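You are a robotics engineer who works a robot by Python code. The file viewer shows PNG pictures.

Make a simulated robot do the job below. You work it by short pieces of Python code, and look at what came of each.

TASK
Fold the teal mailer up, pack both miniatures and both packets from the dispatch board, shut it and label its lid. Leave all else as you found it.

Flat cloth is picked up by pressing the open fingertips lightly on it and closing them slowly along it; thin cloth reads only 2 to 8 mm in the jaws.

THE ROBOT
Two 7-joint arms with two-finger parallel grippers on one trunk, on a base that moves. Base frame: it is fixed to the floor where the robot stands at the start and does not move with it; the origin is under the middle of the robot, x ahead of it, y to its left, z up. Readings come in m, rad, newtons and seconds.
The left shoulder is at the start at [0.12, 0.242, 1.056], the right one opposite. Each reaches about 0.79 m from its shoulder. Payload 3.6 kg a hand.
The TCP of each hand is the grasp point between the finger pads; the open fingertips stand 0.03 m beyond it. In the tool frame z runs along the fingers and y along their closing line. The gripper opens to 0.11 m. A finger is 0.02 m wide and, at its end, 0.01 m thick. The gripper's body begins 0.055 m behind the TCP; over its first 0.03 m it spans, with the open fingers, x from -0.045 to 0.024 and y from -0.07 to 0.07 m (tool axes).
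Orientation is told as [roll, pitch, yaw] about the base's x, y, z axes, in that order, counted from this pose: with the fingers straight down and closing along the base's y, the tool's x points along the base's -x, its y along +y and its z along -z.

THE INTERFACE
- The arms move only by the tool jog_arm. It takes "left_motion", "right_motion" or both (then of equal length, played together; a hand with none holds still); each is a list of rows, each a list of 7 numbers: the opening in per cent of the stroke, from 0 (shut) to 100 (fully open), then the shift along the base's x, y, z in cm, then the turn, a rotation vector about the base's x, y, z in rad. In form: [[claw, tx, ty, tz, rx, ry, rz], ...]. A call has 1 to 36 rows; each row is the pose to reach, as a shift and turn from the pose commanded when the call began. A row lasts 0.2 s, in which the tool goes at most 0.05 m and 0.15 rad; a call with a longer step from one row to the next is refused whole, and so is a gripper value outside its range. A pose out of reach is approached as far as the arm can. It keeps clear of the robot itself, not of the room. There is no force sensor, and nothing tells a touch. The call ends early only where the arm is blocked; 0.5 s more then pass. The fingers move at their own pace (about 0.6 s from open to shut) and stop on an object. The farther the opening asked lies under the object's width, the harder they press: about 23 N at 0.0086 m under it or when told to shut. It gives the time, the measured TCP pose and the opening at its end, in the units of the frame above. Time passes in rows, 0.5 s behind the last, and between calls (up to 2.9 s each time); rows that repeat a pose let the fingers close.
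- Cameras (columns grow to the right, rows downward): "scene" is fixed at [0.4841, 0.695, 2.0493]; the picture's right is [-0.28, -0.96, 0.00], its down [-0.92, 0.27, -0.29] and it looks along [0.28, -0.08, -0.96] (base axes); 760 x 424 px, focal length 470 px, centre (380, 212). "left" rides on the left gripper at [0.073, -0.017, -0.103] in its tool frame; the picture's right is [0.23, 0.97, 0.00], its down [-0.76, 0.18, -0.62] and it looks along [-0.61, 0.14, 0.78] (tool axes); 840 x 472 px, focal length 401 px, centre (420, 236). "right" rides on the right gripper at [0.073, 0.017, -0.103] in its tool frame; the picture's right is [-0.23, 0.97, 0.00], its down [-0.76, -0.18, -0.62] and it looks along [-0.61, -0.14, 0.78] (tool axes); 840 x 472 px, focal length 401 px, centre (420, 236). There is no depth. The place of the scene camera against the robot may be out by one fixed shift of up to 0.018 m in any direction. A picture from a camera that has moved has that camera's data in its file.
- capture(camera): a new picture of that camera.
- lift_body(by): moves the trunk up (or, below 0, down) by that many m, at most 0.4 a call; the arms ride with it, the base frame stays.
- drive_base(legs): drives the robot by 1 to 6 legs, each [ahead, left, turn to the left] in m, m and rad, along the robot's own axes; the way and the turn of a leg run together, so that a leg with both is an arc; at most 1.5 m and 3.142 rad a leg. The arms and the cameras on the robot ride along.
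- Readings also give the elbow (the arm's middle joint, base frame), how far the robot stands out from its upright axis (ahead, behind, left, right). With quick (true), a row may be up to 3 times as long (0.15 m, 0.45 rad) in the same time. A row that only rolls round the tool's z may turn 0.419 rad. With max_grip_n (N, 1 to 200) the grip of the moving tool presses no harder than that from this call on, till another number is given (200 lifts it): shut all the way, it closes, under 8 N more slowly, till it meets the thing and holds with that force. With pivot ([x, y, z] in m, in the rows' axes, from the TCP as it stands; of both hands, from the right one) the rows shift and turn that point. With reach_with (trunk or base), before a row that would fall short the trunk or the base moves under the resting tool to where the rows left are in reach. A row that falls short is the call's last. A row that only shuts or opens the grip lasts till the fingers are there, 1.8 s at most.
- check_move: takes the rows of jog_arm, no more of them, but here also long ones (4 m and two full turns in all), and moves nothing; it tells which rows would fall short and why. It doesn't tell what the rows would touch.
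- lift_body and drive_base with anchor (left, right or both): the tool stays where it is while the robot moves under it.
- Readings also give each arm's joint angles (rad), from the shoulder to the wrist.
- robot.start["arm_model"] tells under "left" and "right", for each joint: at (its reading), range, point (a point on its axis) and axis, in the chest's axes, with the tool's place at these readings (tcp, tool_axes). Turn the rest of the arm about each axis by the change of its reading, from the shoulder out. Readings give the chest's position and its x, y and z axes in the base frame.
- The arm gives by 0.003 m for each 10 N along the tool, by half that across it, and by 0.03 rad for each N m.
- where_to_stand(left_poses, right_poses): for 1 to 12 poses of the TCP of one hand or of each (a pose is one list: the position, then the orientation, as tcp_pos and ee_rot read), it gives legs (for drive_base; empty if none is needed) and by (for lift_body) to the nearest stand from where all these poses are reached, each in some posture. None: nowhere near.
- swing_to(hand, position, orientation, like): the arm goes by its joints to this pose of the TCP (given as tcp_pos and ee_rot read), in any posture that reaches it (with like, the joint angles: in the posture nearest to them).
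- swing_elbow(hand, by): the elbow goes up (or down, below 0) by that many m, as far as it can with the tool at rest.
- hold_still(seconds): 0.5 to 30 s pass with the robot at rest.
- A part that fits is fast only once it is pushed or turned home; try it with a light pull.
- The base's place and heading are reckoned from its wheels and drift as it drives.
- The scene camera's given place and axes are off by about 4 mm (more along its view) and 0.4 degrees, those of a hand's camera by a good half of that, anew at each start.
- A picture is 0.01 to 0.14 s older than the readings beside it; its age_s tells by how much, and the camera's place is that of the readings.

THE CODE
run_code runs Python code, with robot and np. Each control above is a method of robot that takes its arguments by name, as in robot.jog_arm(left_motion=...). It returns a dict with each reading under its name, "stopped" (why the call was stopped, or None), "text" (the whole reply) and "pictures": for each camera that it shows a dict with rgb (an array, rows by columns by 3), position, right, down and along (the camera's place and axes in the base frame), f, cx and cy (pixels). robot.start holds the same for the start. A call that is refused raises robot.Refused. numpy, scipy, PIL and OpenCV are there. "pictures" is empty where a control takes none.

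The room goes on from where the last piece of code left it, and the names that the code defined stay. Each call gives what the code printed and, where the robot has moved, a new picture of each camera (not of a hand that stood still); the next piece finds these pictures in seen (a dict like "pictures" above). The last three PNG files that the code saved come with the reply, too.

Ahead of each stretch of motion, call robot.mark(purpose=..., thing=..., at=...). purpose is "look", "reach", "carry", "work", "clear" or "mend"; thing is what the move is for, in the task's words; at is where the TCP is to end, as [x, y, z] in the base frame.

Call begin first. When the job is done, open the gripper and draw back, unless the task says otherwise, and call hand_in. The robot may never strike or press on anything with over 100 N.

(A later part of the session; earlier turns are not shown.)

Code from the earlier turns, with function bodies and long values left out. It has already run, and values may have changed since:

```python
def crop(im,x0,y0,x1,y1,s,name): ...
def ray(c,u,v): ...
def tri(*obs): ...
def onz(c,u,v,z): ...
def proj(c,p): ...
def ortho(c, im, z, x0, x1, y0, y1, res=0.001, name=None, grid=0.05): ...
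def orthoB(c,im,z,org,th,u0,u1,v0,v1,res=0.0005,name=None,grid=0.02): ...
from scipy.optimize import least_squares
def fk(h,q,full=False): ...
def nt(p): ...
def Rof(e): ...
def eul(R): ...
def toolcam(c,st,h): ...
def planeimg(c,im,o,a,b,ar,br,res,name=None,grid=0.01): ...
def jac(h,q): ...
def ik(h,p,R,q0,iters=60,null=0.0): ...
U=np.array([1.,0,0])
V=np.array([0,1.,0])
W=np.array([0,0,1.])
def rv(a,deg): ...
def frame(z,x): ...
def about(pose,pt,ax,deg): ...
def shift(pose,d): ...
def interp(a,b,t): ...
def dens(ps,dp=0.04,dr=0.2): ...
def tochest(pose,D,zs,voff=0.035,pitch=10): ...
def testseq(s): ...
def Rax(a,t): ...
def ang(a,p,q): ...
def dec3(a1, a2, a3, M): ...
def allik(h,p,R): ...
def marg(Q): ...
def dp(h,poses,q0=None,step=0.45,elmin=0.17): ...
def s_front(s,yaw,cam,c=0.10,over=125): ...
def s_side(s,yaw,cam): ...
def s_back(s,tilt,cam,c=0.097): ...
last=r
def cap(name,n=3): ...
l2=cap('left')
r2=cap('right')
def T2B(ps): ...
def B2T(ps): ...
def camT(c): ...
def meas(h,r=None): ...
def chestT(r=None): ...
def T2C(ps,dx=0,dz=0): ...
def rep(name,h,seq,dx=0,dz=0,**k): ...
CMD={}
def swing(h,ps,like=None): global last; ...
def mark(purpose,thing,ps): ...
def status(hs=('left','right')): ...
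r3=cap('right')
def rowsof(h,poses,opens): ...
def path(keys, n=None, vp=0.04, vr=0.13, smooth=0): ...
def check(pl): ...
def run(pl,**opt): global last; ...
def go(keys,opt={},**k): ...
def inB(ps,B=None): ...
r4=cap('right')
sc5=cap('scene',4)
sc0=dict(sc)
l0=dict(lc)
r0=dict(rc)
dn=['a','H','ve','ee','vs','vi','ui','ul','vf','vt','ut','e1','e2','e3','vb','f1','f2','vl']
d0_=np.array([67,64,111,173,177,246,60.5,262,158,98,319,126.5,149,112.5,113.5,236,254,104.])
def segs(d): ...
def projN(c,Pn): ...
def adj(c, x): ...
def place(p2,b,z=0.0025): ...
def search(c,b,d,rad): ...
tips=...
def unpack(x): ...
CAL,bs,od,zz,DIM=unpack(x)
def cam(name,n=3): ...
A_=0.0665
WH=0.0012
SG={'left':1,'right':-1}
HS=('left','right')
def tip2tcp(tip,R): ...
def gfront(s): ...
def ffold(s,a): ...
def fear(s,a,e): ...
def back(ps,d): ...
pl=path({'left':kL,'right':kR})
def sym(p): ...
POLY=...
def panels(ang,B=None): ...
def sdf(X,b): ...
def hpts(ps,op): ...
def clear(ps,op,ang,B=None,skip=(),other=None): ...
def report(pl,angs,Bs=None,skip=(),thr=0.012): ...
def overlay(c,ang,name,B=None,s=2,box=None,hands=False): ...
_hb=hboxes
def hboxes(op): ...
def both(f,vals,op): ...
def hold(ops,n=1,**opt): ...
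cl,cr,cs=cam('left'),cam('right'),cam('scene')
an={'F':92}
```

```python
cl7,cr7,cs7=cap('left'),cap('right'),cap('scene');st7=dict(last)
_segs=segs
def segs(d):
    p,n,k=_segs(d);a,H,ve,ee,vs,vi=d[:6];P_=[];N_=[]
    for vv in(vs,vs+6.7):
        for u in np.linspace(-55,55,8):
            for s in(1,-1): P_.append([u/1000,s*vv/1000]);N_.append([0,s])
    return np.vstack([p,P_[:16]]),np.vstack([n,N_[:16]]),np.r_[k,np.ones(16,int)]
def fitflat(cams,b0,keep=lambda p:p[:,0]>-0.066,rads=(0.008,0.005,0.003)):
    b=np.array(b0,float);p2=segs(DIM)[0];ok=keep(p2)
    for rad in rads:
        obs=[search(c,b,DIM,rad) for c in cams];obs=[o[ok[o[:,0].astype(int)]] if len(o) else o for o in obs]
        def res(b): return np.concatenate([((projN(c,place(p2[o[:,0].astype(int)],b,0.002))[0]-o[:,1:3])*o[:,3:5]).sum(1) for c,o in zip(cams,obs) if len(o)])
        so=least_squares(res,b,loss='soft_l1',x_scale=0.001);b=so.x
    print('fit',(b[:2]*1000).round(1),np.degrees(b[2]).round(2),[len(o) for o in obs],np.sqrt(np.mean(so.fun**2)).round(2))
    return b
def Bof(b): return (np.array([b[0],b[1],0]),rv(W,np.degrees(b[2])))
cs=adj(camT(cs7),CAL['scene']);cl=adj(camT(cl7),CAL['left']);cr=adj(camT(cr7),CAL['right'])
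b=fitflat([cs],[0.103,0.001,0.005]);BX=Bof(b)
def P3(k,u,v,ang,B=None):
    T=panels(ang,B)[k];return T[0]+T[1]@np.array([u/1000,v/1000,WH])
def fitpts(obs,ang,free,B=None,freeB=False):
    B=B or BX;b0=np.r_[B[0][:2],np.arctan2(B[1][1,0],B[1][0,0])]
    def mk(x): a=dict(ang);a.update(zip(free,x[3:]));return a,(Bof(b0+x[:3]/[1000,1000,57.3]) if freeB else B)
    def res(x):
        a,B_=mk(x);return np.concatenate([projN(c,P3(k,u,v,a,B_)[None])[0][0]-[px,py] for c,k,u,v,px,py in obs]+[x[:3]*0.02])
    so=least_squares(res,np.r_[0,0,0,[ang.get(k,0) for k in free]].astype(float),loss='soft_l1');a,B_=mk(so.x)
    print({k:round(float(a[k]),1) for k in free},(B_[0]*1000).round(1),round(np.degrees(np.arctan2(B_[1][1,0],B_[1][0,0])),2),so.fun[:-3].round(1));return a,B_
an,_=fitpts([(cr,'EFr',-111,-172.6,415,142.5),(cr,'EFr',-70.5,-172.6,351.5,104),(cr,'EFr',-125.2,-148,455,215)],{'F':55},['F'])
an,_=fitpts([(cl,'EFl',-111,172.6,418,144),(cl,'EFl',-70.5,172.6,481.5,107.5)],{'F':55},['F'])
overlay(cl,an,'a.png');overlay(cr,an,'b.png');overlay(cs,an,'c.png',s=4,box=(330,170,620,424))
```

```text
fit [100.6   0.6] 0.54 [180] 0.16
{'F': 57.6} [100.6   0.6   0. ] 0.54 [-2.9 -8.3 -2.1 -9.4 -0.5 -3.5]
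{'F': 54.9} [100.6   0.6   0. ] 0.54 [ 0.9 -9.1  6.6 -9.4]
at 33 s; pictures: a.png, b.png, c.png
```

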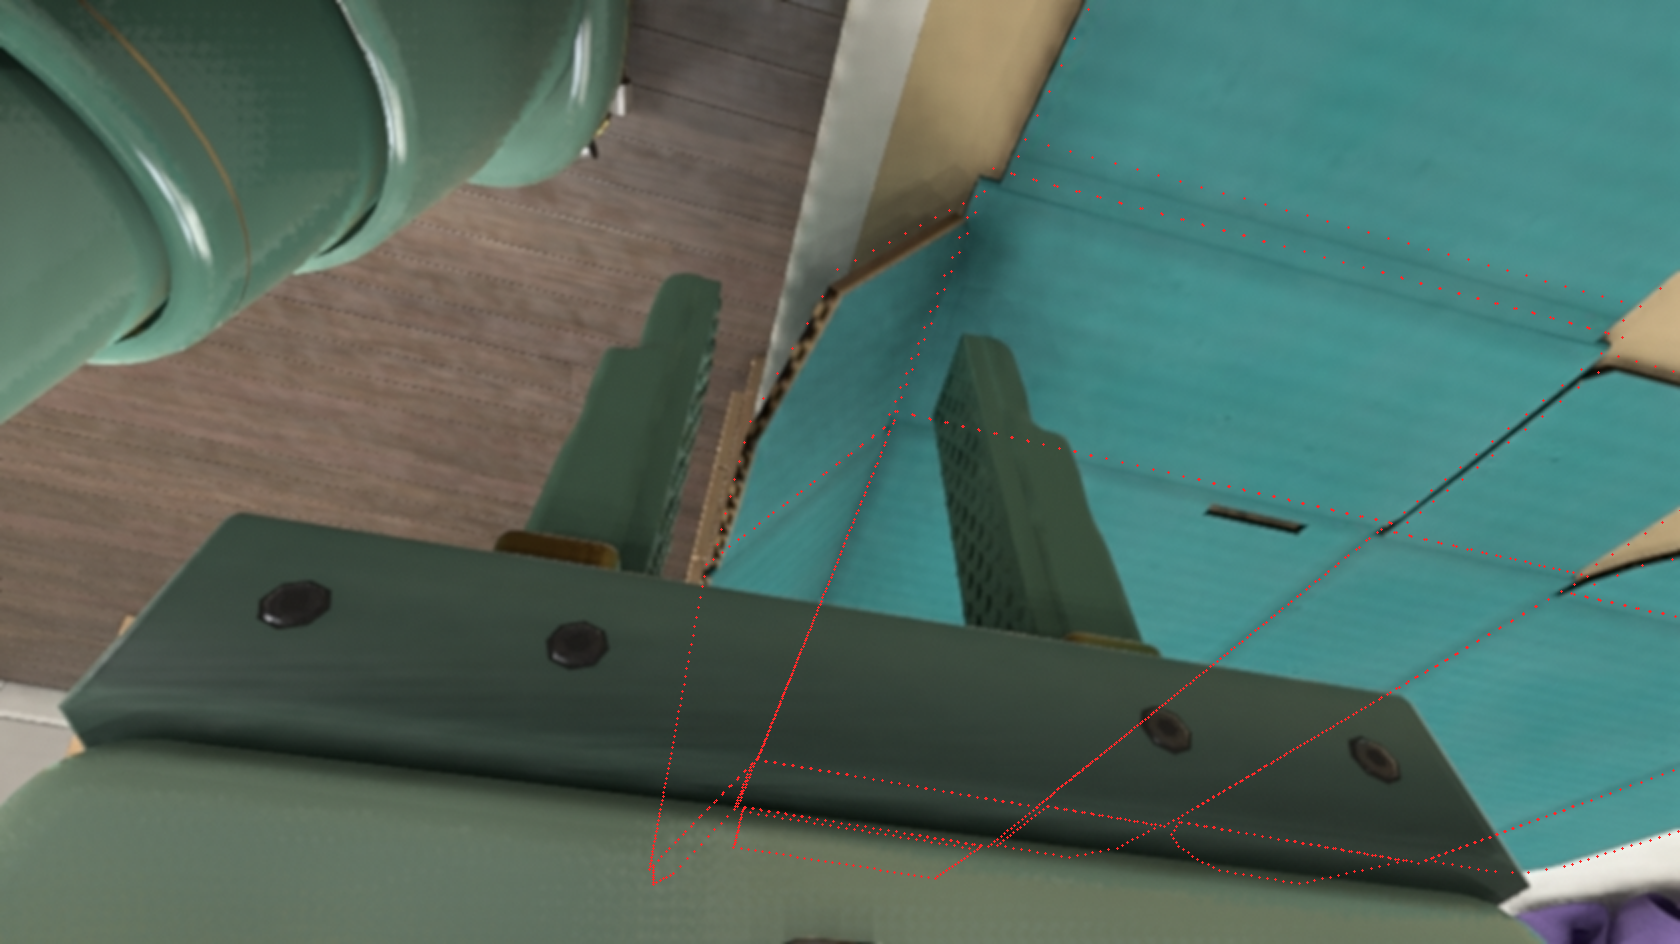

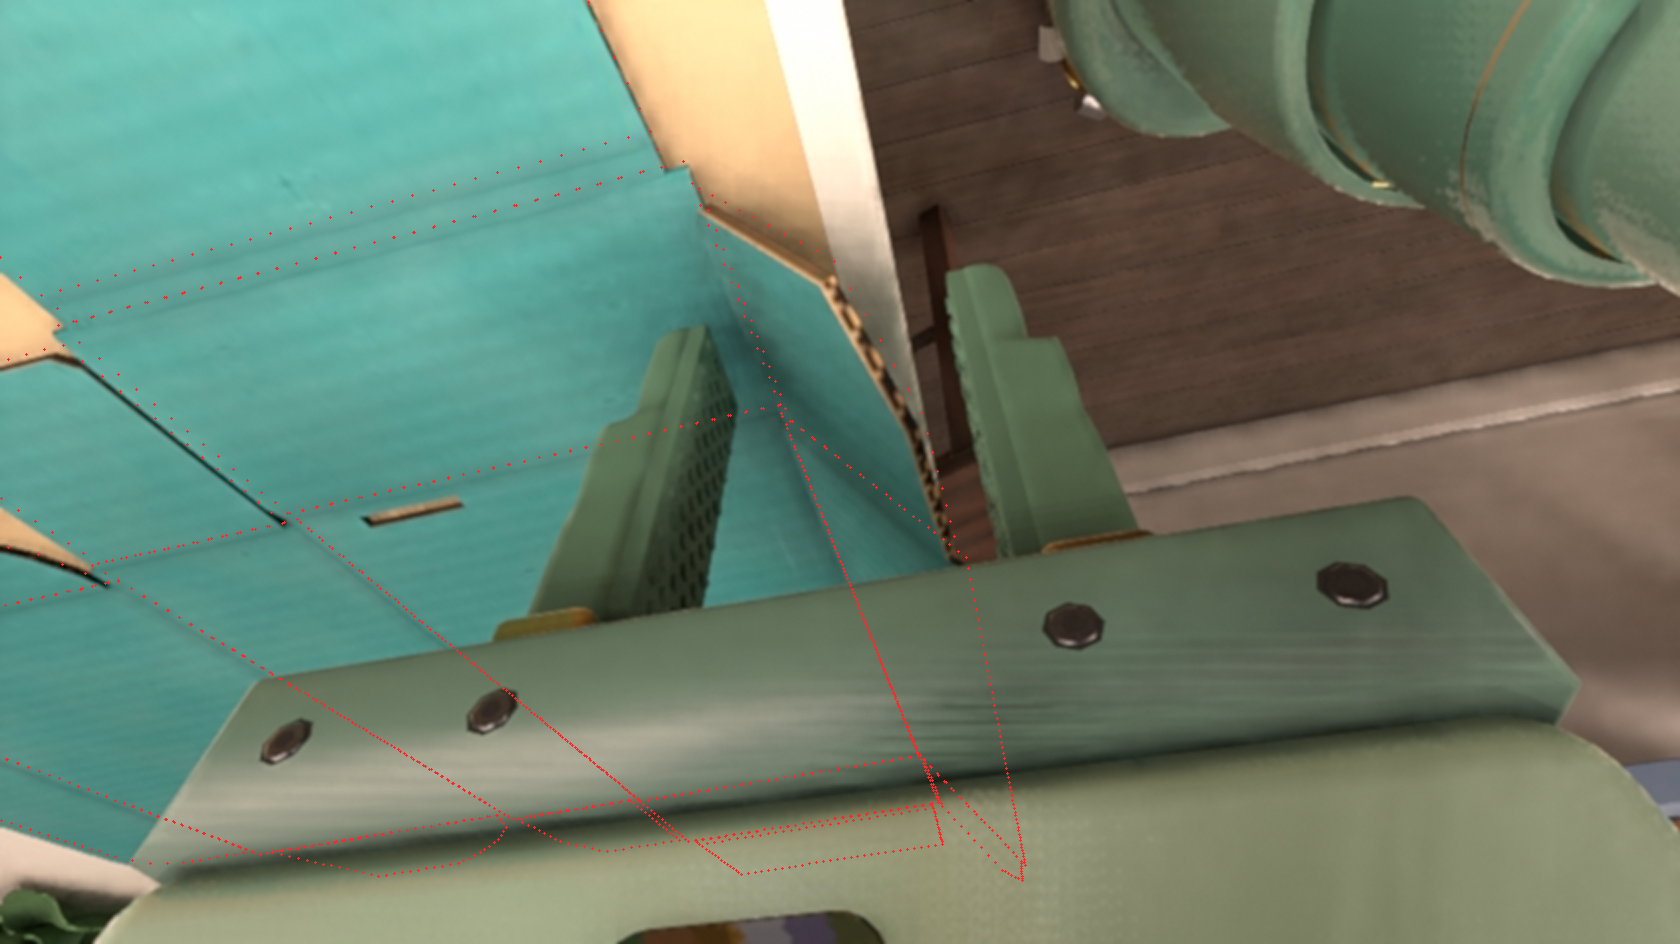

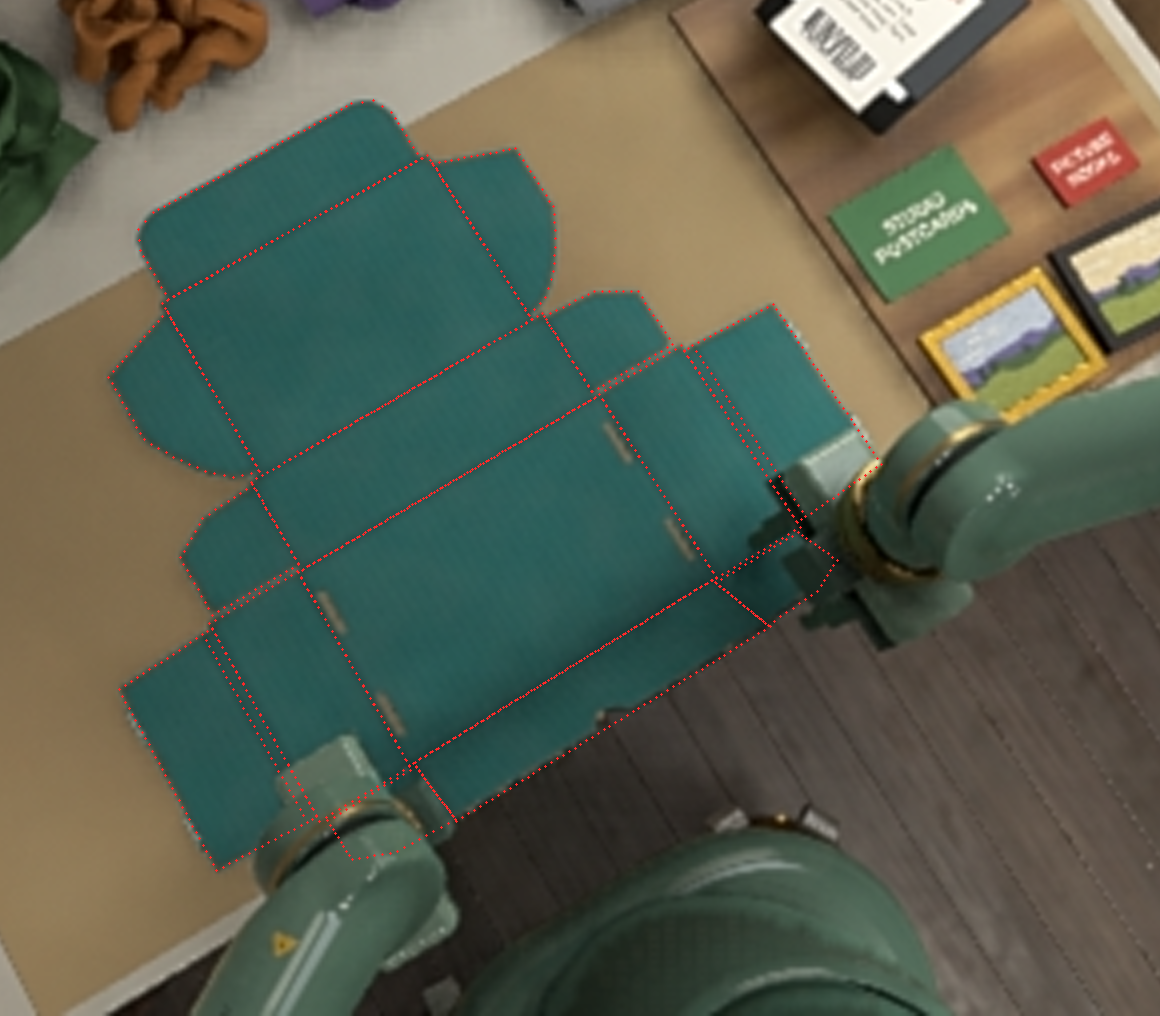

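```python
for k in POLY:
    if k[0]=='E': POLY[k]=[(u,np.sign(v)*171 if abs(v)>172 else v) for u,v in POLY[k]]
an={'F':58}
holdL=lambda w:inB((np.array([0.055,0.085,0.030+w]),frame(-W,V)))
Rp=frame(rv(U,10)@-W,-V)
def pushF(du,w,v=-0.02): return inB(tip2tcp([-A_+du-0.0105,v,w],Rp))
kL=[(shift(CMD['left'],[0.003,0,0.045]),45),(shift(holdL(0.065),[-0.07,0.04,0]),52),(holdL(0.02),55),(holdL(0.006),55)]
kR=[(shift(CMD['right'],[-0.005,0,0.045]),40),(pushF(-0.052,0.068,-0.10),15),(pushF(-0.05,0.046,-0.03),0),(pushF(-0.046,0.043),0)]
pl=path({'left':kL,'right':kR},vp=0.03);report(pl,an);check(pl)
ths=[90,105,120,135,145,152]
arc=[pushF(-0.0505*np.cos(np.radians(t))-0.0012*np.sin(np.radians(t)),min(0.043,0.0505*np.sin(np.radians(t))+WH-0.0012*np.cos(np.radians(t))+0.0017)) for t in ths]
report({'left':([holdL(0)]*len(ths),[55]*len(ths)),'right':(arc,[0]*len(ths))},[{'F':t} for t in ths],thr=0.02)
```

```text
left 9 {'EFl': (10.1, 'tip-', 0), 'base': (3.8, 'tip-', 8), 'K': (3.8, 'tip+', 8), 'table': (6.0, 'tip+', 8)}
right 9 {'EFr': (11.0, 'tip+', 0), 'F': (11.9, 'tip-', 3)}
every row is in reach
left 6 {'base': (-2.2, 'tip-', 0), 'K': (-2.2, 'tip+', 0), 'EKl': (14.0, 'tip+', 0), 'Ol': (17.0, 'tip-', 0), 'table': (0.0, 'tip+', 0), 'F': (19.9, 'fin-', 5)}
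right 6 {'F': (-1.2, 'tip-', 1)}
at 33 s; pictures: scene
```

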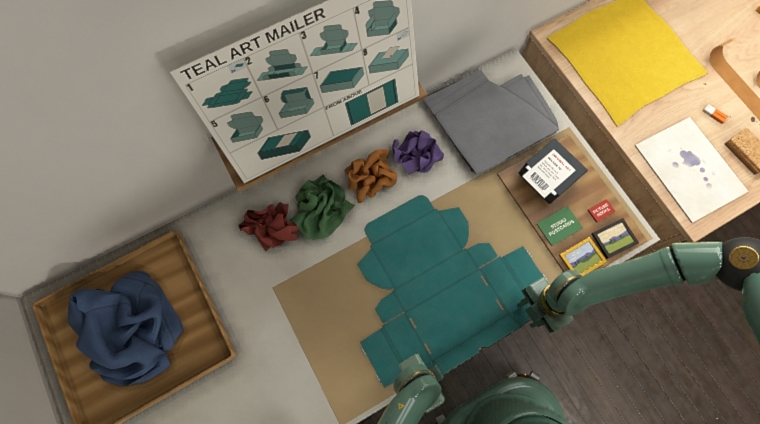

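```python
mark('reach','teal mailer (base and front wall)',holdL(-0.001))
pl=path({'left':kL+[(holdL(-0.001),55)],'right':kR+[(pushF(-0.04,0.043),0)]},vp=0.025);run(pl)
mark('work','teal mailer (front wall)',arc[-1])
go({'right':[(p,0) for p in arc]},vp=0.014)
cl,cr,cs=cam('left'),cam('right'),cam('scene')
overlay(cl,{'F':152},'a.png');overlay(cr,{'F':152},'b.png')
go({'right':[(p,0) for p in arc[::-1][1:]]+[(pushF(-0.03,0.05),0)]},vp=0.02)
cl,cr,cs=cam('left'),cam('right'),cam('scene')
overlay(cr,{'F':85},'c.png')
```

```text
left t 35.4 [155.8  84.7  31.9] err mm [ 1.  -1.5  2.9] deg [0.  0.  0.1] open 0.0596 q [ 1.22  0.14 -1.77  0.77  1.83 -1.31 -0.5 ] elbow [-0.06  0.23  0.35]
right t 35.4 [-17.6 -25.2  71.1] err mm [-1.4  0.5 -1.4] deg [ 0.   0.1 -0.2] open 0.0 q [ 1.47  0.16 -2.13  1.64  1.61 -0.98  0.26] elbow [-0.04 -0.3   0.42]
right t 37.4 [ 65.2 -25.5  59. ] err mm [-2.7 -0.6  1.8] deg [-0.1  0.2 -0.1] open 0.0 q [ 1.38  0.1  -2.02  1.24  1.84 -1.04 -0.14] elbow [-0.05 -0.28  0.39]
right t 39.6 [ -5.9 -26.3  81.9] err mm [ 0.3 -0.7  2.4] deg [-0.  -0.2 -0.2] open 0.0 q [ 1.48  0.17 -2.11  1.62  1.65 -0.99  0.23] elbow [-0.04 -0.3   0.42]
at 40 s; pictures: scene, right, left, a.png, b.png, c.png
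```

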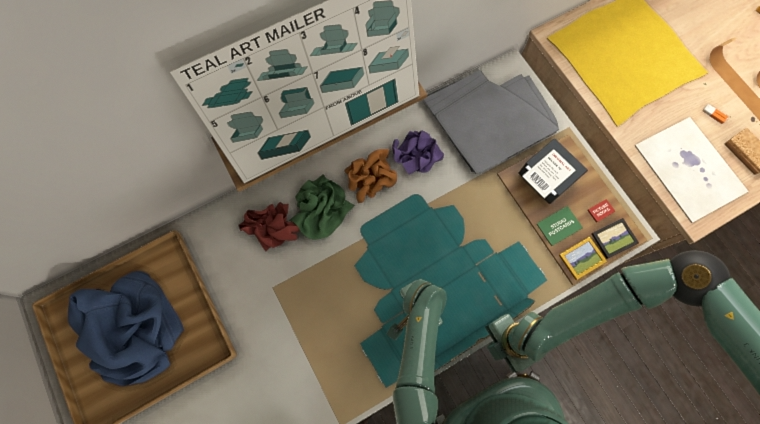

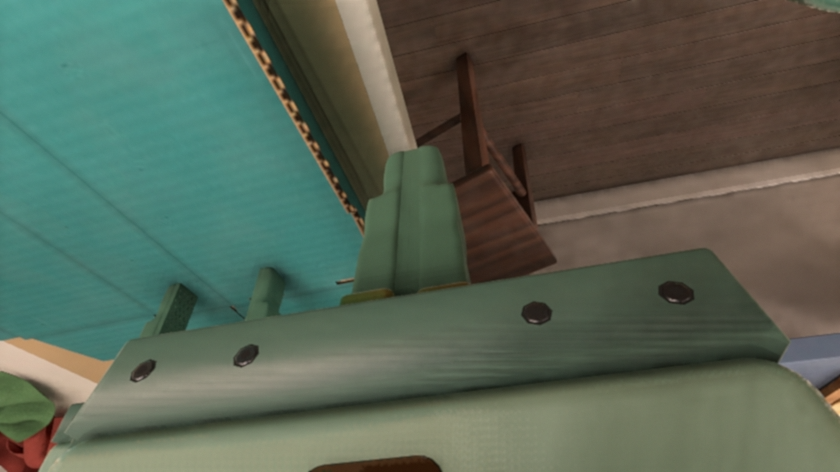

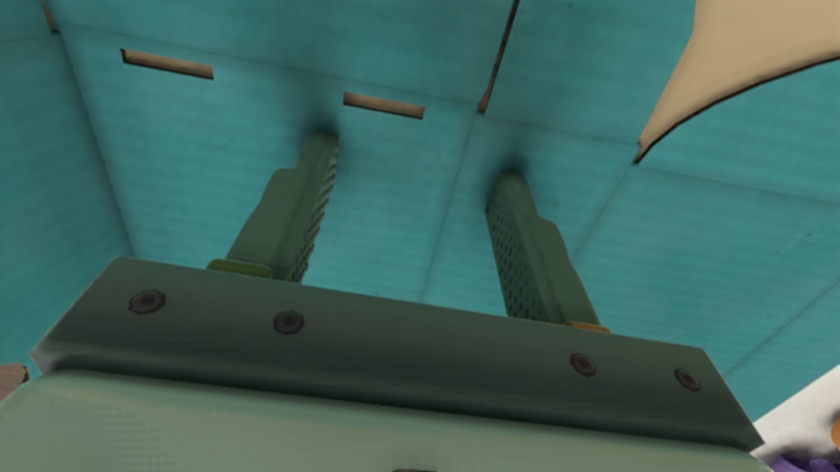

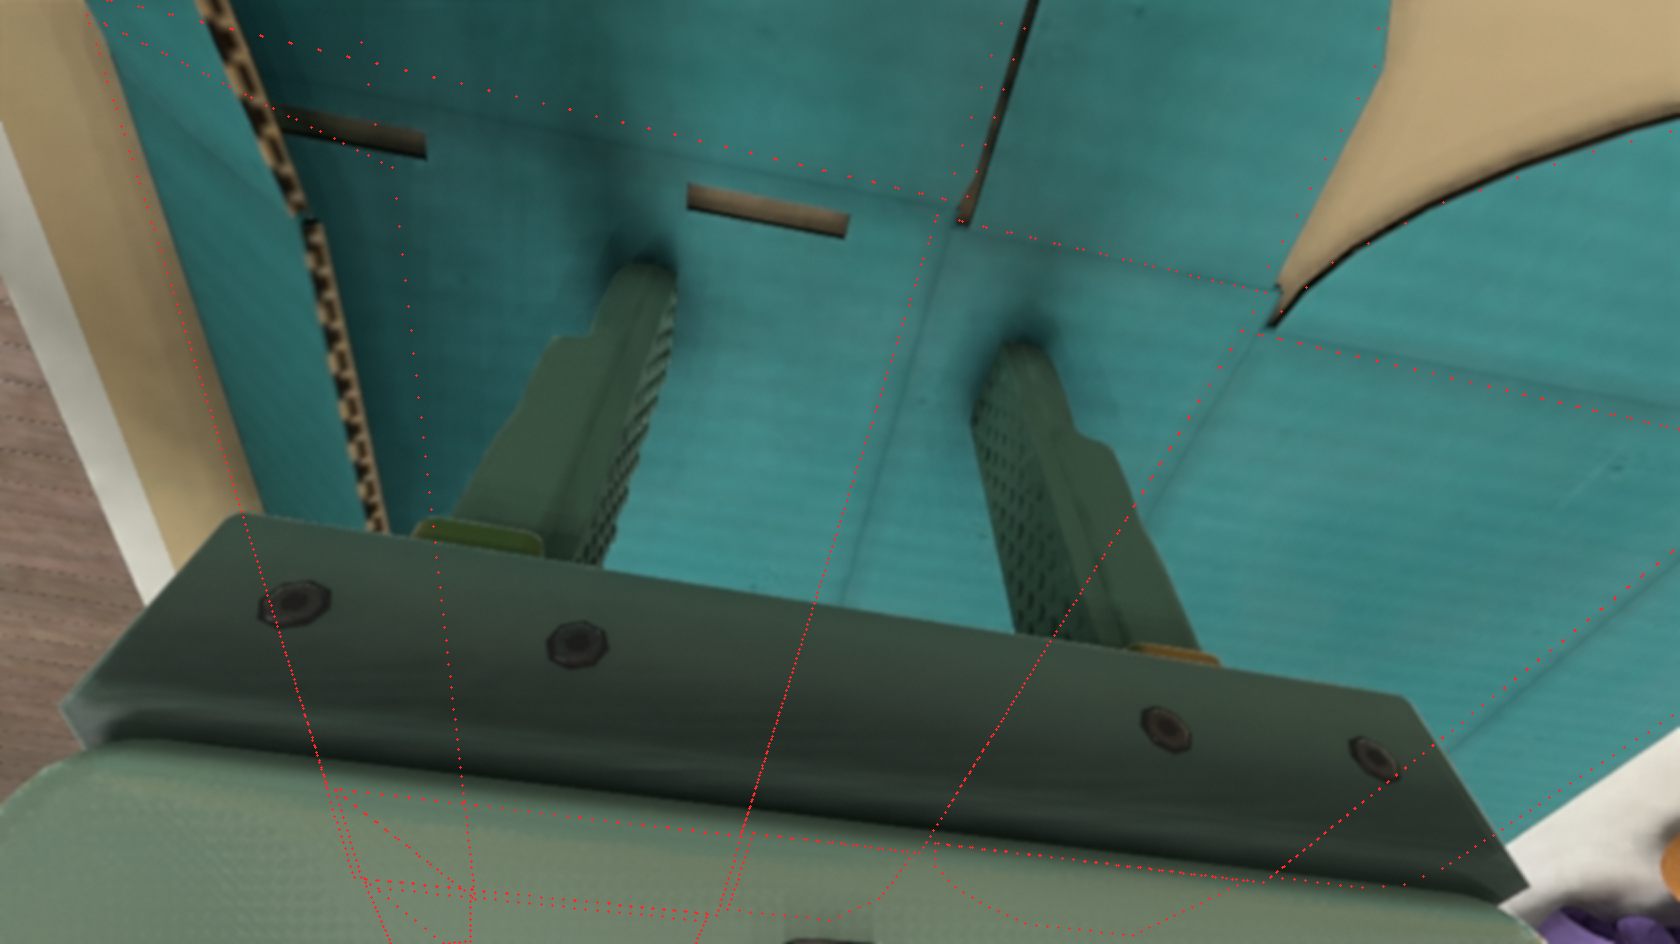

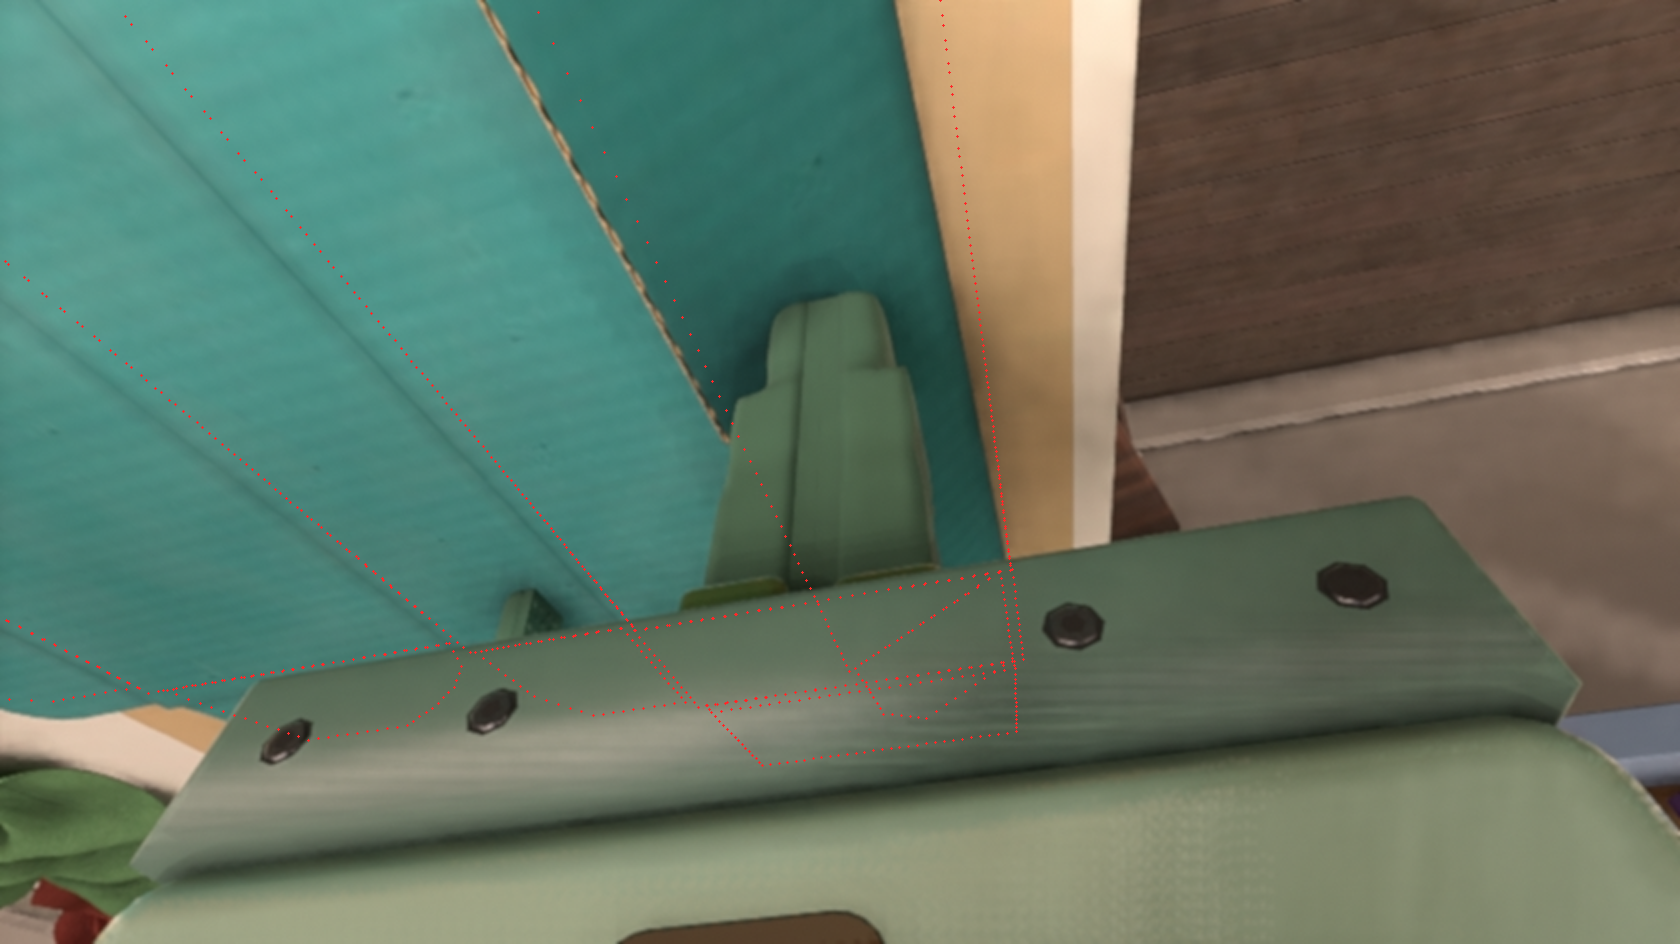

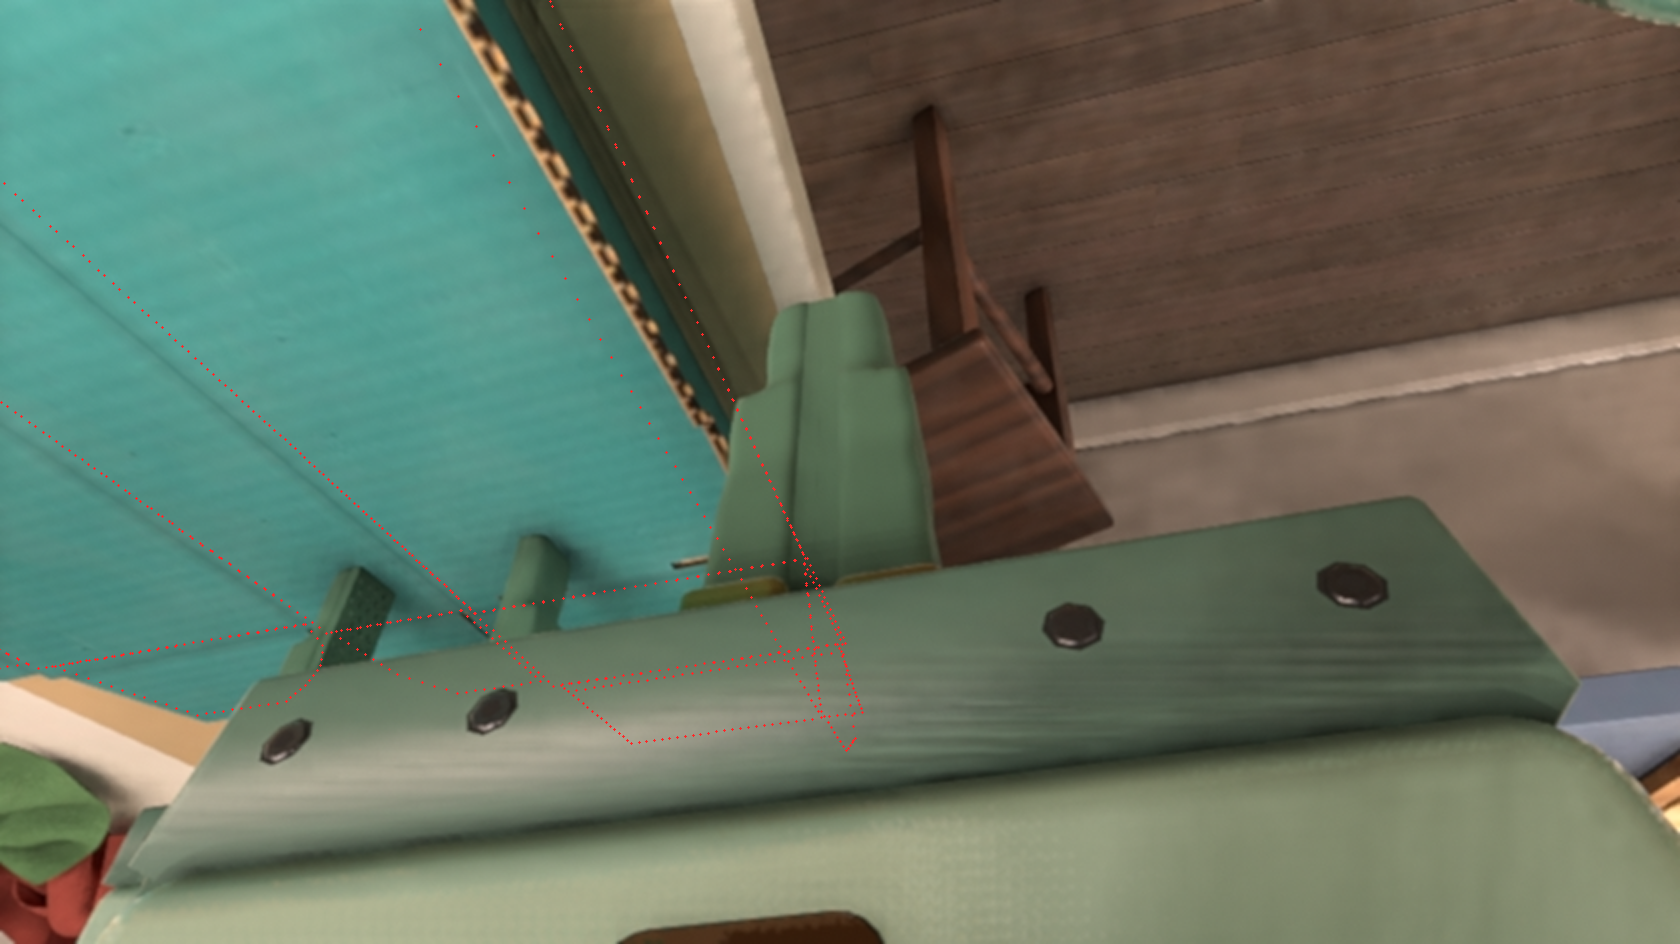

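```python
b=fitflat([cs],[0.104,0.002,0.06],rads=(0.012,0.006,0.003));BX=Bof(b)
print('deep');fitpts([(cl,'F',-129.7,110,156,110)],{'F':135},['F'])
print('rest');an,_=fitpts([(cr,'F',-129.7,110,351,210)],{'F':72},['F'])
overlay(cr,an,'a.png');overlay(cl,an,'b.png');overlay(cs,an,'c.png',s=4,box=(330,170,620,424))
```

```text
fit [ 1.073e+02 -1.000e-01] 2.76 [172] 0.15
deep
{'F': 139.9} [ 1.073e+02 -1.000e-01  0.000e+00] 2.76 [-0.1 -9.1]
rest
{'F': 232.4} [ 1.073e+02 -1.000e-01  0.000e+00] 2.76 [ 1.2 23.9]
at 40 s; pictures: a.png, b.png, c.png
```

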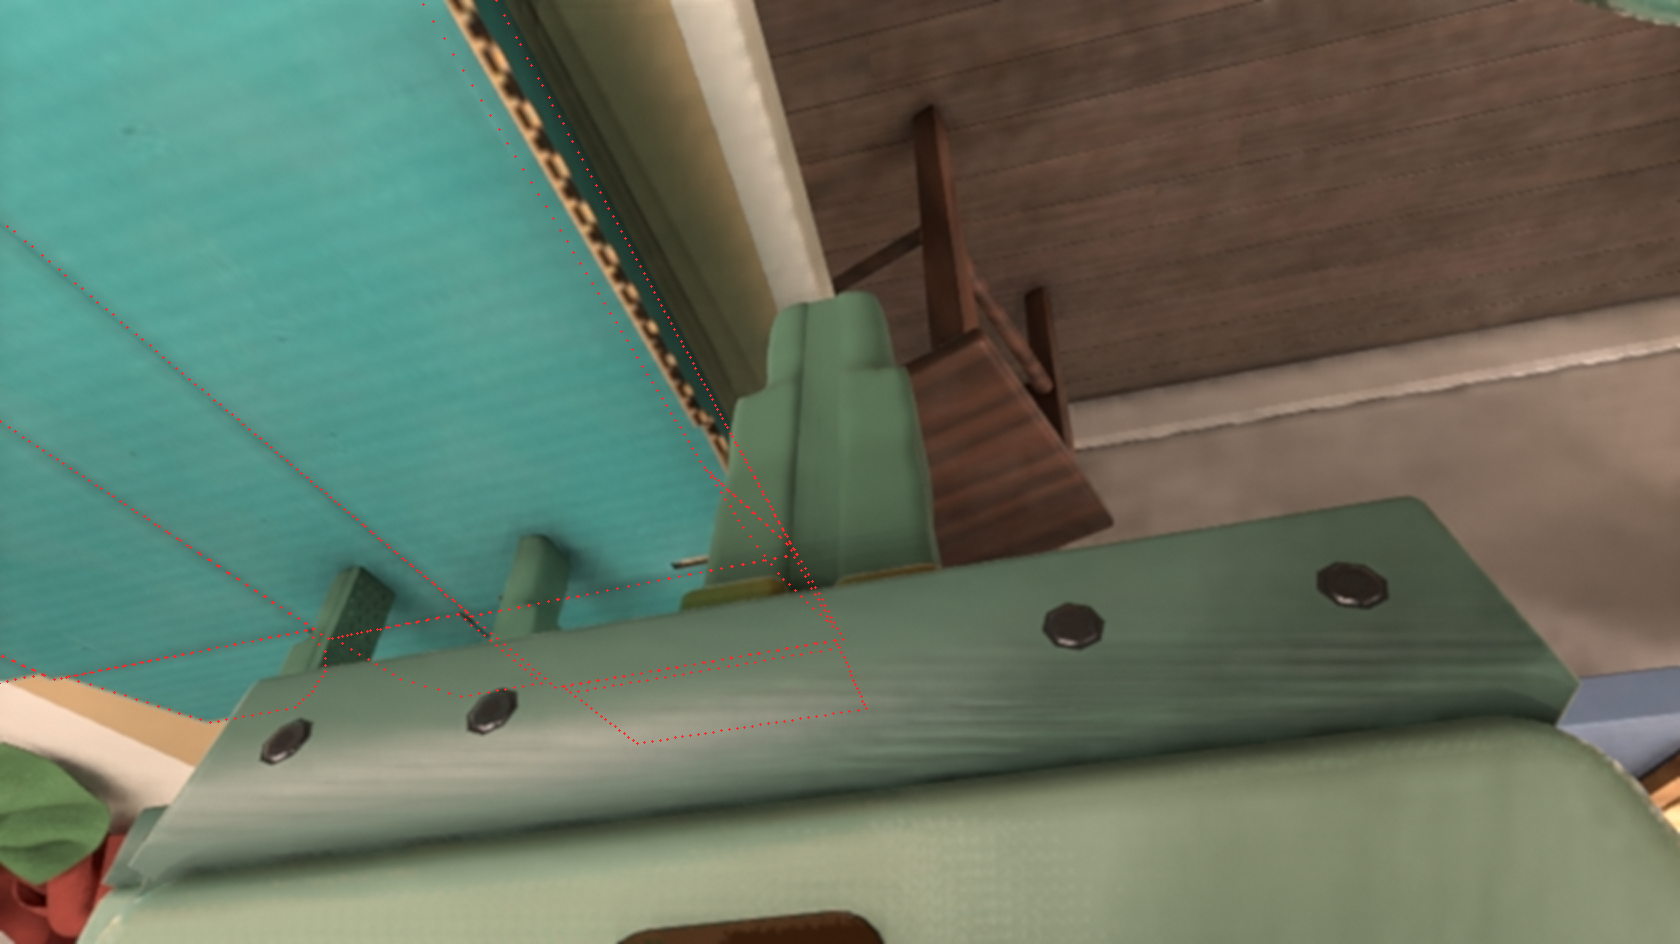

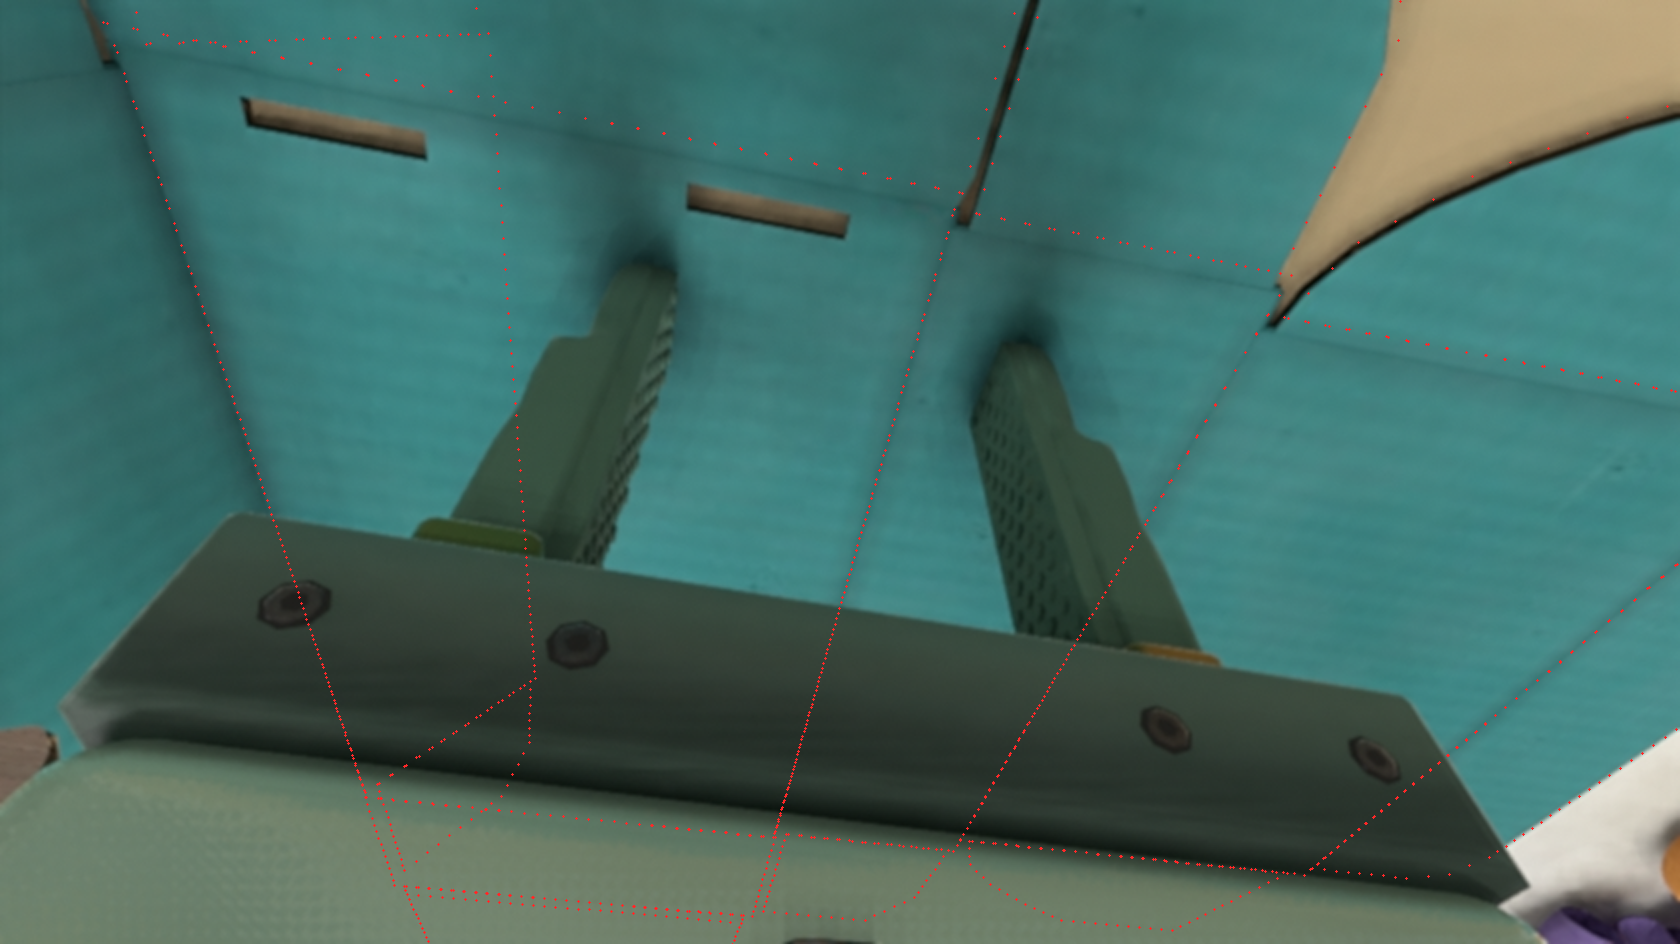

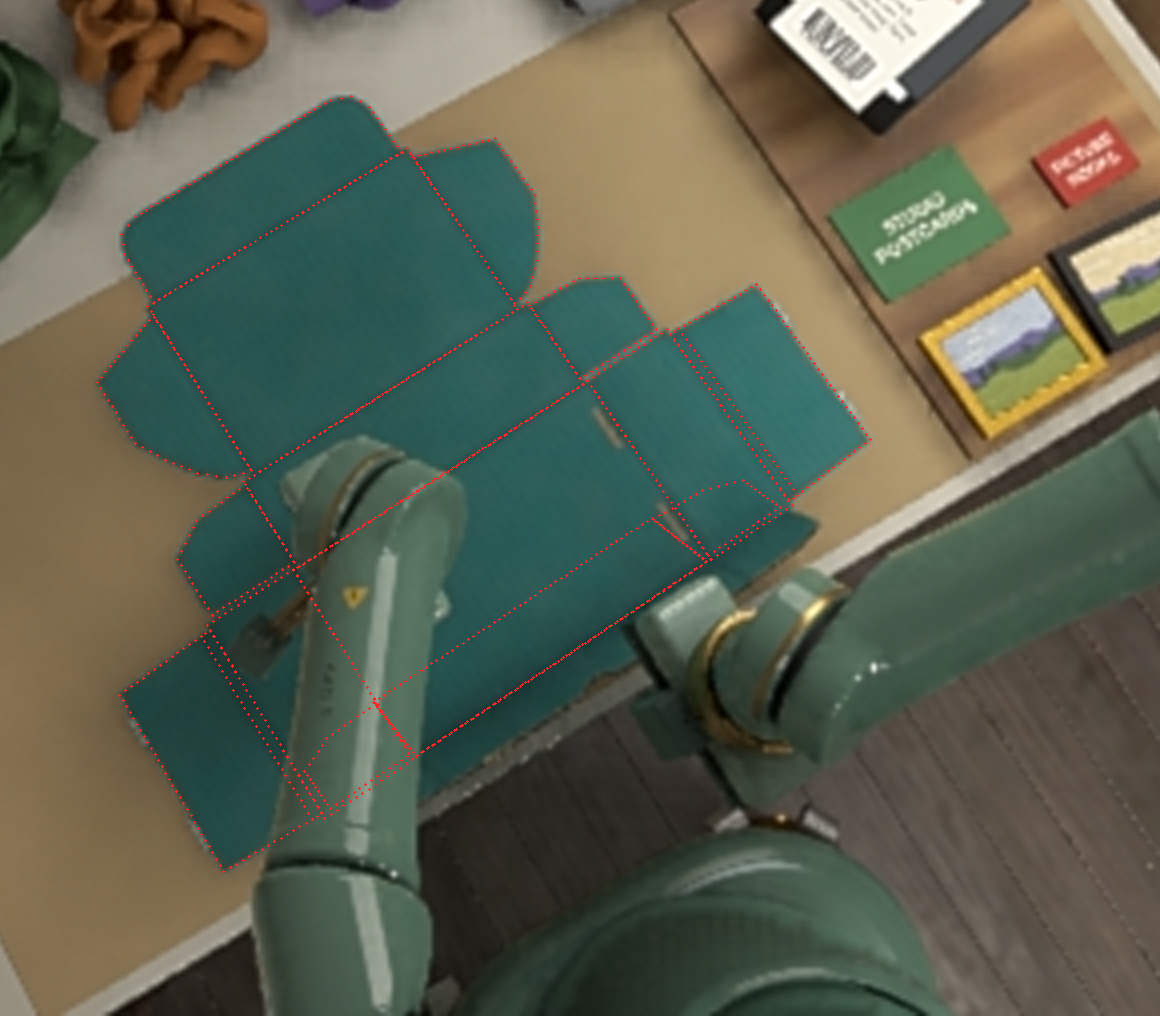

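```python
cl8,cr8,cs8=cap('left'),cap('right'),cap('scene');st8=dict(last)
def fitlines(obs,ang,free,B=None,freeB=False,verbose=True):
    # obs: (cam,panel,(u,v),px,py) for points or (cam,panel,((u0,v0),(u1,v1)),px,py) for edges
    B=B or BX;b0=np.r_[B[0][:2],np.arctan2(B[1][1,0],B[1][0,0])]
    def mk(x): a=dict(ang);a.update(zip(free,x[3:]));return a,(Bof(b0+x[:3]/[1000,1000,57.3]) if freeB else B)
    def res(x):
        a,B_=mk(x);T=panels(a,B_);r=[]
        for c,k,g,px,py in obs:
            g=np.array(g,float).reshape(-1,2);X=np.c_[g/1000,np.full(len(g),WH)]@T[k][1].T+T[k][0]
            if len(g)==1: r+=list(projN(c,X)[0][0]-[px,py])
            else:
                o,d=ray(c,px,py);n=np.cross(X[0]-o,X[1]-o);r.append(c['f']*d@n/np.linalg.norm(n))
        return np.r_[r,x[:3]*0.05,(x[3:]-[ang.get(k,0) for k in free])*0.01]
    so=least_squares(res,np.r_[0,0,0,[ang.get(k,0) for k in free]].astype(float),loss='soft_l1',f_scale=3);a,B_=mk(so.x)
    print({k:round(float(a[k]),1) for k in free},(B_[0]*1000).round(1),round(np.degrees(np.arctan2(B_[1][1,0],B_[1][0,0])),2),so.fun[:-3-len(free)].round(1));return a,B_
topF=((-129.7,-100),(-129.7,100))
an,_=fitlines([(cr,'F',topF,228,0),(cr,'F',topF,290,103),(cr,'F',topF,345,196)],{'F':72},['F'])
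# recalibration; views 6..8 have the front wall folded
views=[('scene',camT(sc0),0,0),('left',camT(l0),0,1),('right',camT(r0),0,1),('left',camT(l2),0,0),('right',camT(r2),0,0),('right',camT(r3),0,0),('right',camT(r4),0,0),('scene',camT(sc5),1,0),
 ('scene',camT(cs7),2,0),('left',camT(cl7),2,0),('right',camT(cr7),2,0),('scene',camT(cs8),3,0),('left',camT(cl8),3,0),('right',camT(cr8),3,0)]
def unpack(x):
    return {'scene':x[0:6],'left':x[6:12],'right':x[12:18]},[x[18+3*i:21+3*i] for i in range(4)],x[30:33],x[33],x[34:]+d0_
x=np.r_[CAL['scene'],CAL['left'],CAL['right'],bs[0],bs[1],0.1006,0.0006,0.0094,b,od,0.002,DIM-d0_]
tips['right']=(tips['right'][0],tips['right'][1]*[1,1.03,1],tips['right'][2])
for it,rad in enumerate((0.006,0.004,0.003)):
    cal,bs,od,zz,d=unpack(x);ok=segs(d)[0][:,0]>-0.066
    obs=[search(adj(c,cal[n]),bs[k]+od*o,d,rad) for n,c,k,o in views]
    obs=[ob if (v[2]<2 or not len(ob)) else ob[ok[ob[:,0].astype(int)]] for v,ob in zip(views,obs)]
    def res(x):
        cal,bs,od,zz,d=unpack(x);p2=segs(d)[0];r=[]
        for (n,c,k,o),ob in zip(views,obs):
            if not len(ob): continue
            uv=projN(adj(c,cal[n]),place(p2[ob[:,0].astype(int)],bs[k]+od*o,zz))[0]
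            r.append(((uv-ob[:,1:3])*ob[:,3:5]).sum(1)/(0.8 if n=='scene' else 2.5))
        for h,(c,X,uv) in tips.items(): r.append((projN(adj(c,cal[h]),X)[0]-uv).ravel()/2.5)
        r+=[cal['scene']/np.r_[[0.008]*3,[0.005]*3],cal['left']/np.r_[[0.002]*3,[0.004]*3],cal['right']/np.r_[[0.002]*3,[0.004]*3],od/[0.005,0.005,0.008],[(zz-0.0024)/0.0005],(d-d0_)/3]
        return np.concatenate(r)
    so=least_squares(res,x,loss='soft_l1',x_scale=np.r_[np.full(34,0.001),np.ones(len(d0_))]);x=so.x
    print([len(o) for o in obs],np.sqrt(np.mean(so.fun**2)))
CAL2,bs,od,zz,DIM2=unpack(x)
print({k:(v*1000).round(1) for k,v in CAL2.items()},bs,od,zz);print(dict(zip(dn,DIM2.round(1).tolist())))
for h,(c,X,uv) in tips.items(): print((projN(adj(c,CAL2[h]),X)[0]-uv).round(1))
```

```text
{'F': 70.5} [ 1.073e+02 -1.000e-01  0.000e+00] 2.76 [ 1.9 -0.3 -1.9]
[261, 57, 25, 109, 192, 92, 24, 228, 180, 39, 28, 172, 37, 36] 0.4236754955984776
[261, 58, 27, 114, 191, 88, 25, 228, 180, 42, 32, 171, 38, 38] 0.2649900300410921
[261, 58, 27, 114, 189, 85, 25, 228, 178, 42, 33, 170, 39, 36] 0.25691519488250586
{'scene': array([1.7, 5. , 7.9, 2.9, 1.4, 0.3]), 'left': array([ 1.7, -0.6, -3.2, -3. , -2.8, -1.2]), 'right': array([ 2.1,  0.3, -4.7, -4.9, -1. , -0.2])} [array([0.12635701, 0.00516895, 0.03935442]), array([7.86049434e-02, 5.50769085e-05, 1.15797618e-02]), array([0.09991302, 0.00014506, 0.00922117]), array([ 0.10688723, -0.00105501,  0.04661184])] [ 0.00124003  0.00027496 -0.00167602] 0.002733334013440576
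{'a': 66.4, 'H': 63.0, 've': 109.7, 'ee': 172.2, 'vs': 175.9, 'vi': 244.0, 'ui': 60.1, 'ul': 259.1, 'vf': 155.7, 'vt': 97.0, 'ut': 315.3, 'e1': 124.7, 'e2': 148.0, 'e3': 110.8, 'vb': 112.6, 'f1': 233.5, 'f2': 252.7, 'vl': 101.6}
[[ 3.1  2.6]
 [ 3.1  4. ]
 [-1.7  1.2]
 [-2.3  2.9]]
[[ 1.9  0.3]
 [ 3.   4.4]
 [-1.1  1. ]
 [-0.   3.5]]
at 40 s; pictures: none, as the robot has not moved
```

```python
CAL=CAL2;DIM=DIM2;A_=0.0664;Hh=0.063;VE=0.1097;WH=0.0013
BX=Bof(bs[3])
Rp=frame(rv(U,4)@-W,-V)
def arcF(t,r=0.052): t=np.radians(t);return pushF(-r*np.cos(t)-0.0012*np.sin(t)+0.001,min(0.045,r*np.sin(t)+WH-0.0012*np.cos(t)))
ths=[90,105,120,135,145,155,162]
report({'left':([CMD['left']]*len(ths),[55]*len(ths)),'right':([arcF(t) for t in ths],[0]*len(ths))},[{'F':t} for t in ths],thr=0.02)
hl=shift(CMD['left'],[0,0,-0.002])
mark('work','teal mailer (front wall)',arcF(174))
go({'left':[(hl,55)]*(len(ths)+1),'right':[(pushF(-0.02,0.045),0)]+[(arcF(t),0) for t in ths]},vp=0.015)
cl=cam('left');overlay(cl,{'F':162},'a.png')
```

```text
left 7 {'base': (-3.2, 'tip-', 0), 'K': (-3.2, 'tip+', 0), 'EKl': (15.2, 'tip+', 0), 'Ol': (15.7, 'tip-', 0), 'table': (-1.0, 'tip+', 0), 'F': (14.5, 'fin-', 6)}
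right 7 {'F': (-1.5, 'tip-', 1), 'base': (15.7, 'tip+', 6), 'table': (17.8, 'tip+', 6)}
left t 41.7 [155.4  85.   32.9] err mm [ 0.7 -1.2  5.9] deg [-0.1 -0.1  0.3] open 0.0598 q [ 1.22  0.14 -1.77  0.75  1.83 -1.31 -0.51] elbow [-0.06  0.22  0.35]
right t 41.7 [ 79.5 -25.9  56.4] err mm [-1.6 -1.5  8. ] deg [-0.2  0.2  0.2] open 0.0 q [ 1.37  0.02 -2.03  1.09  1.9  -1.16 -0.19] elbow [-0.05 -0.25  0.39]
at 43 s; pictures: scene, right, a.png
```

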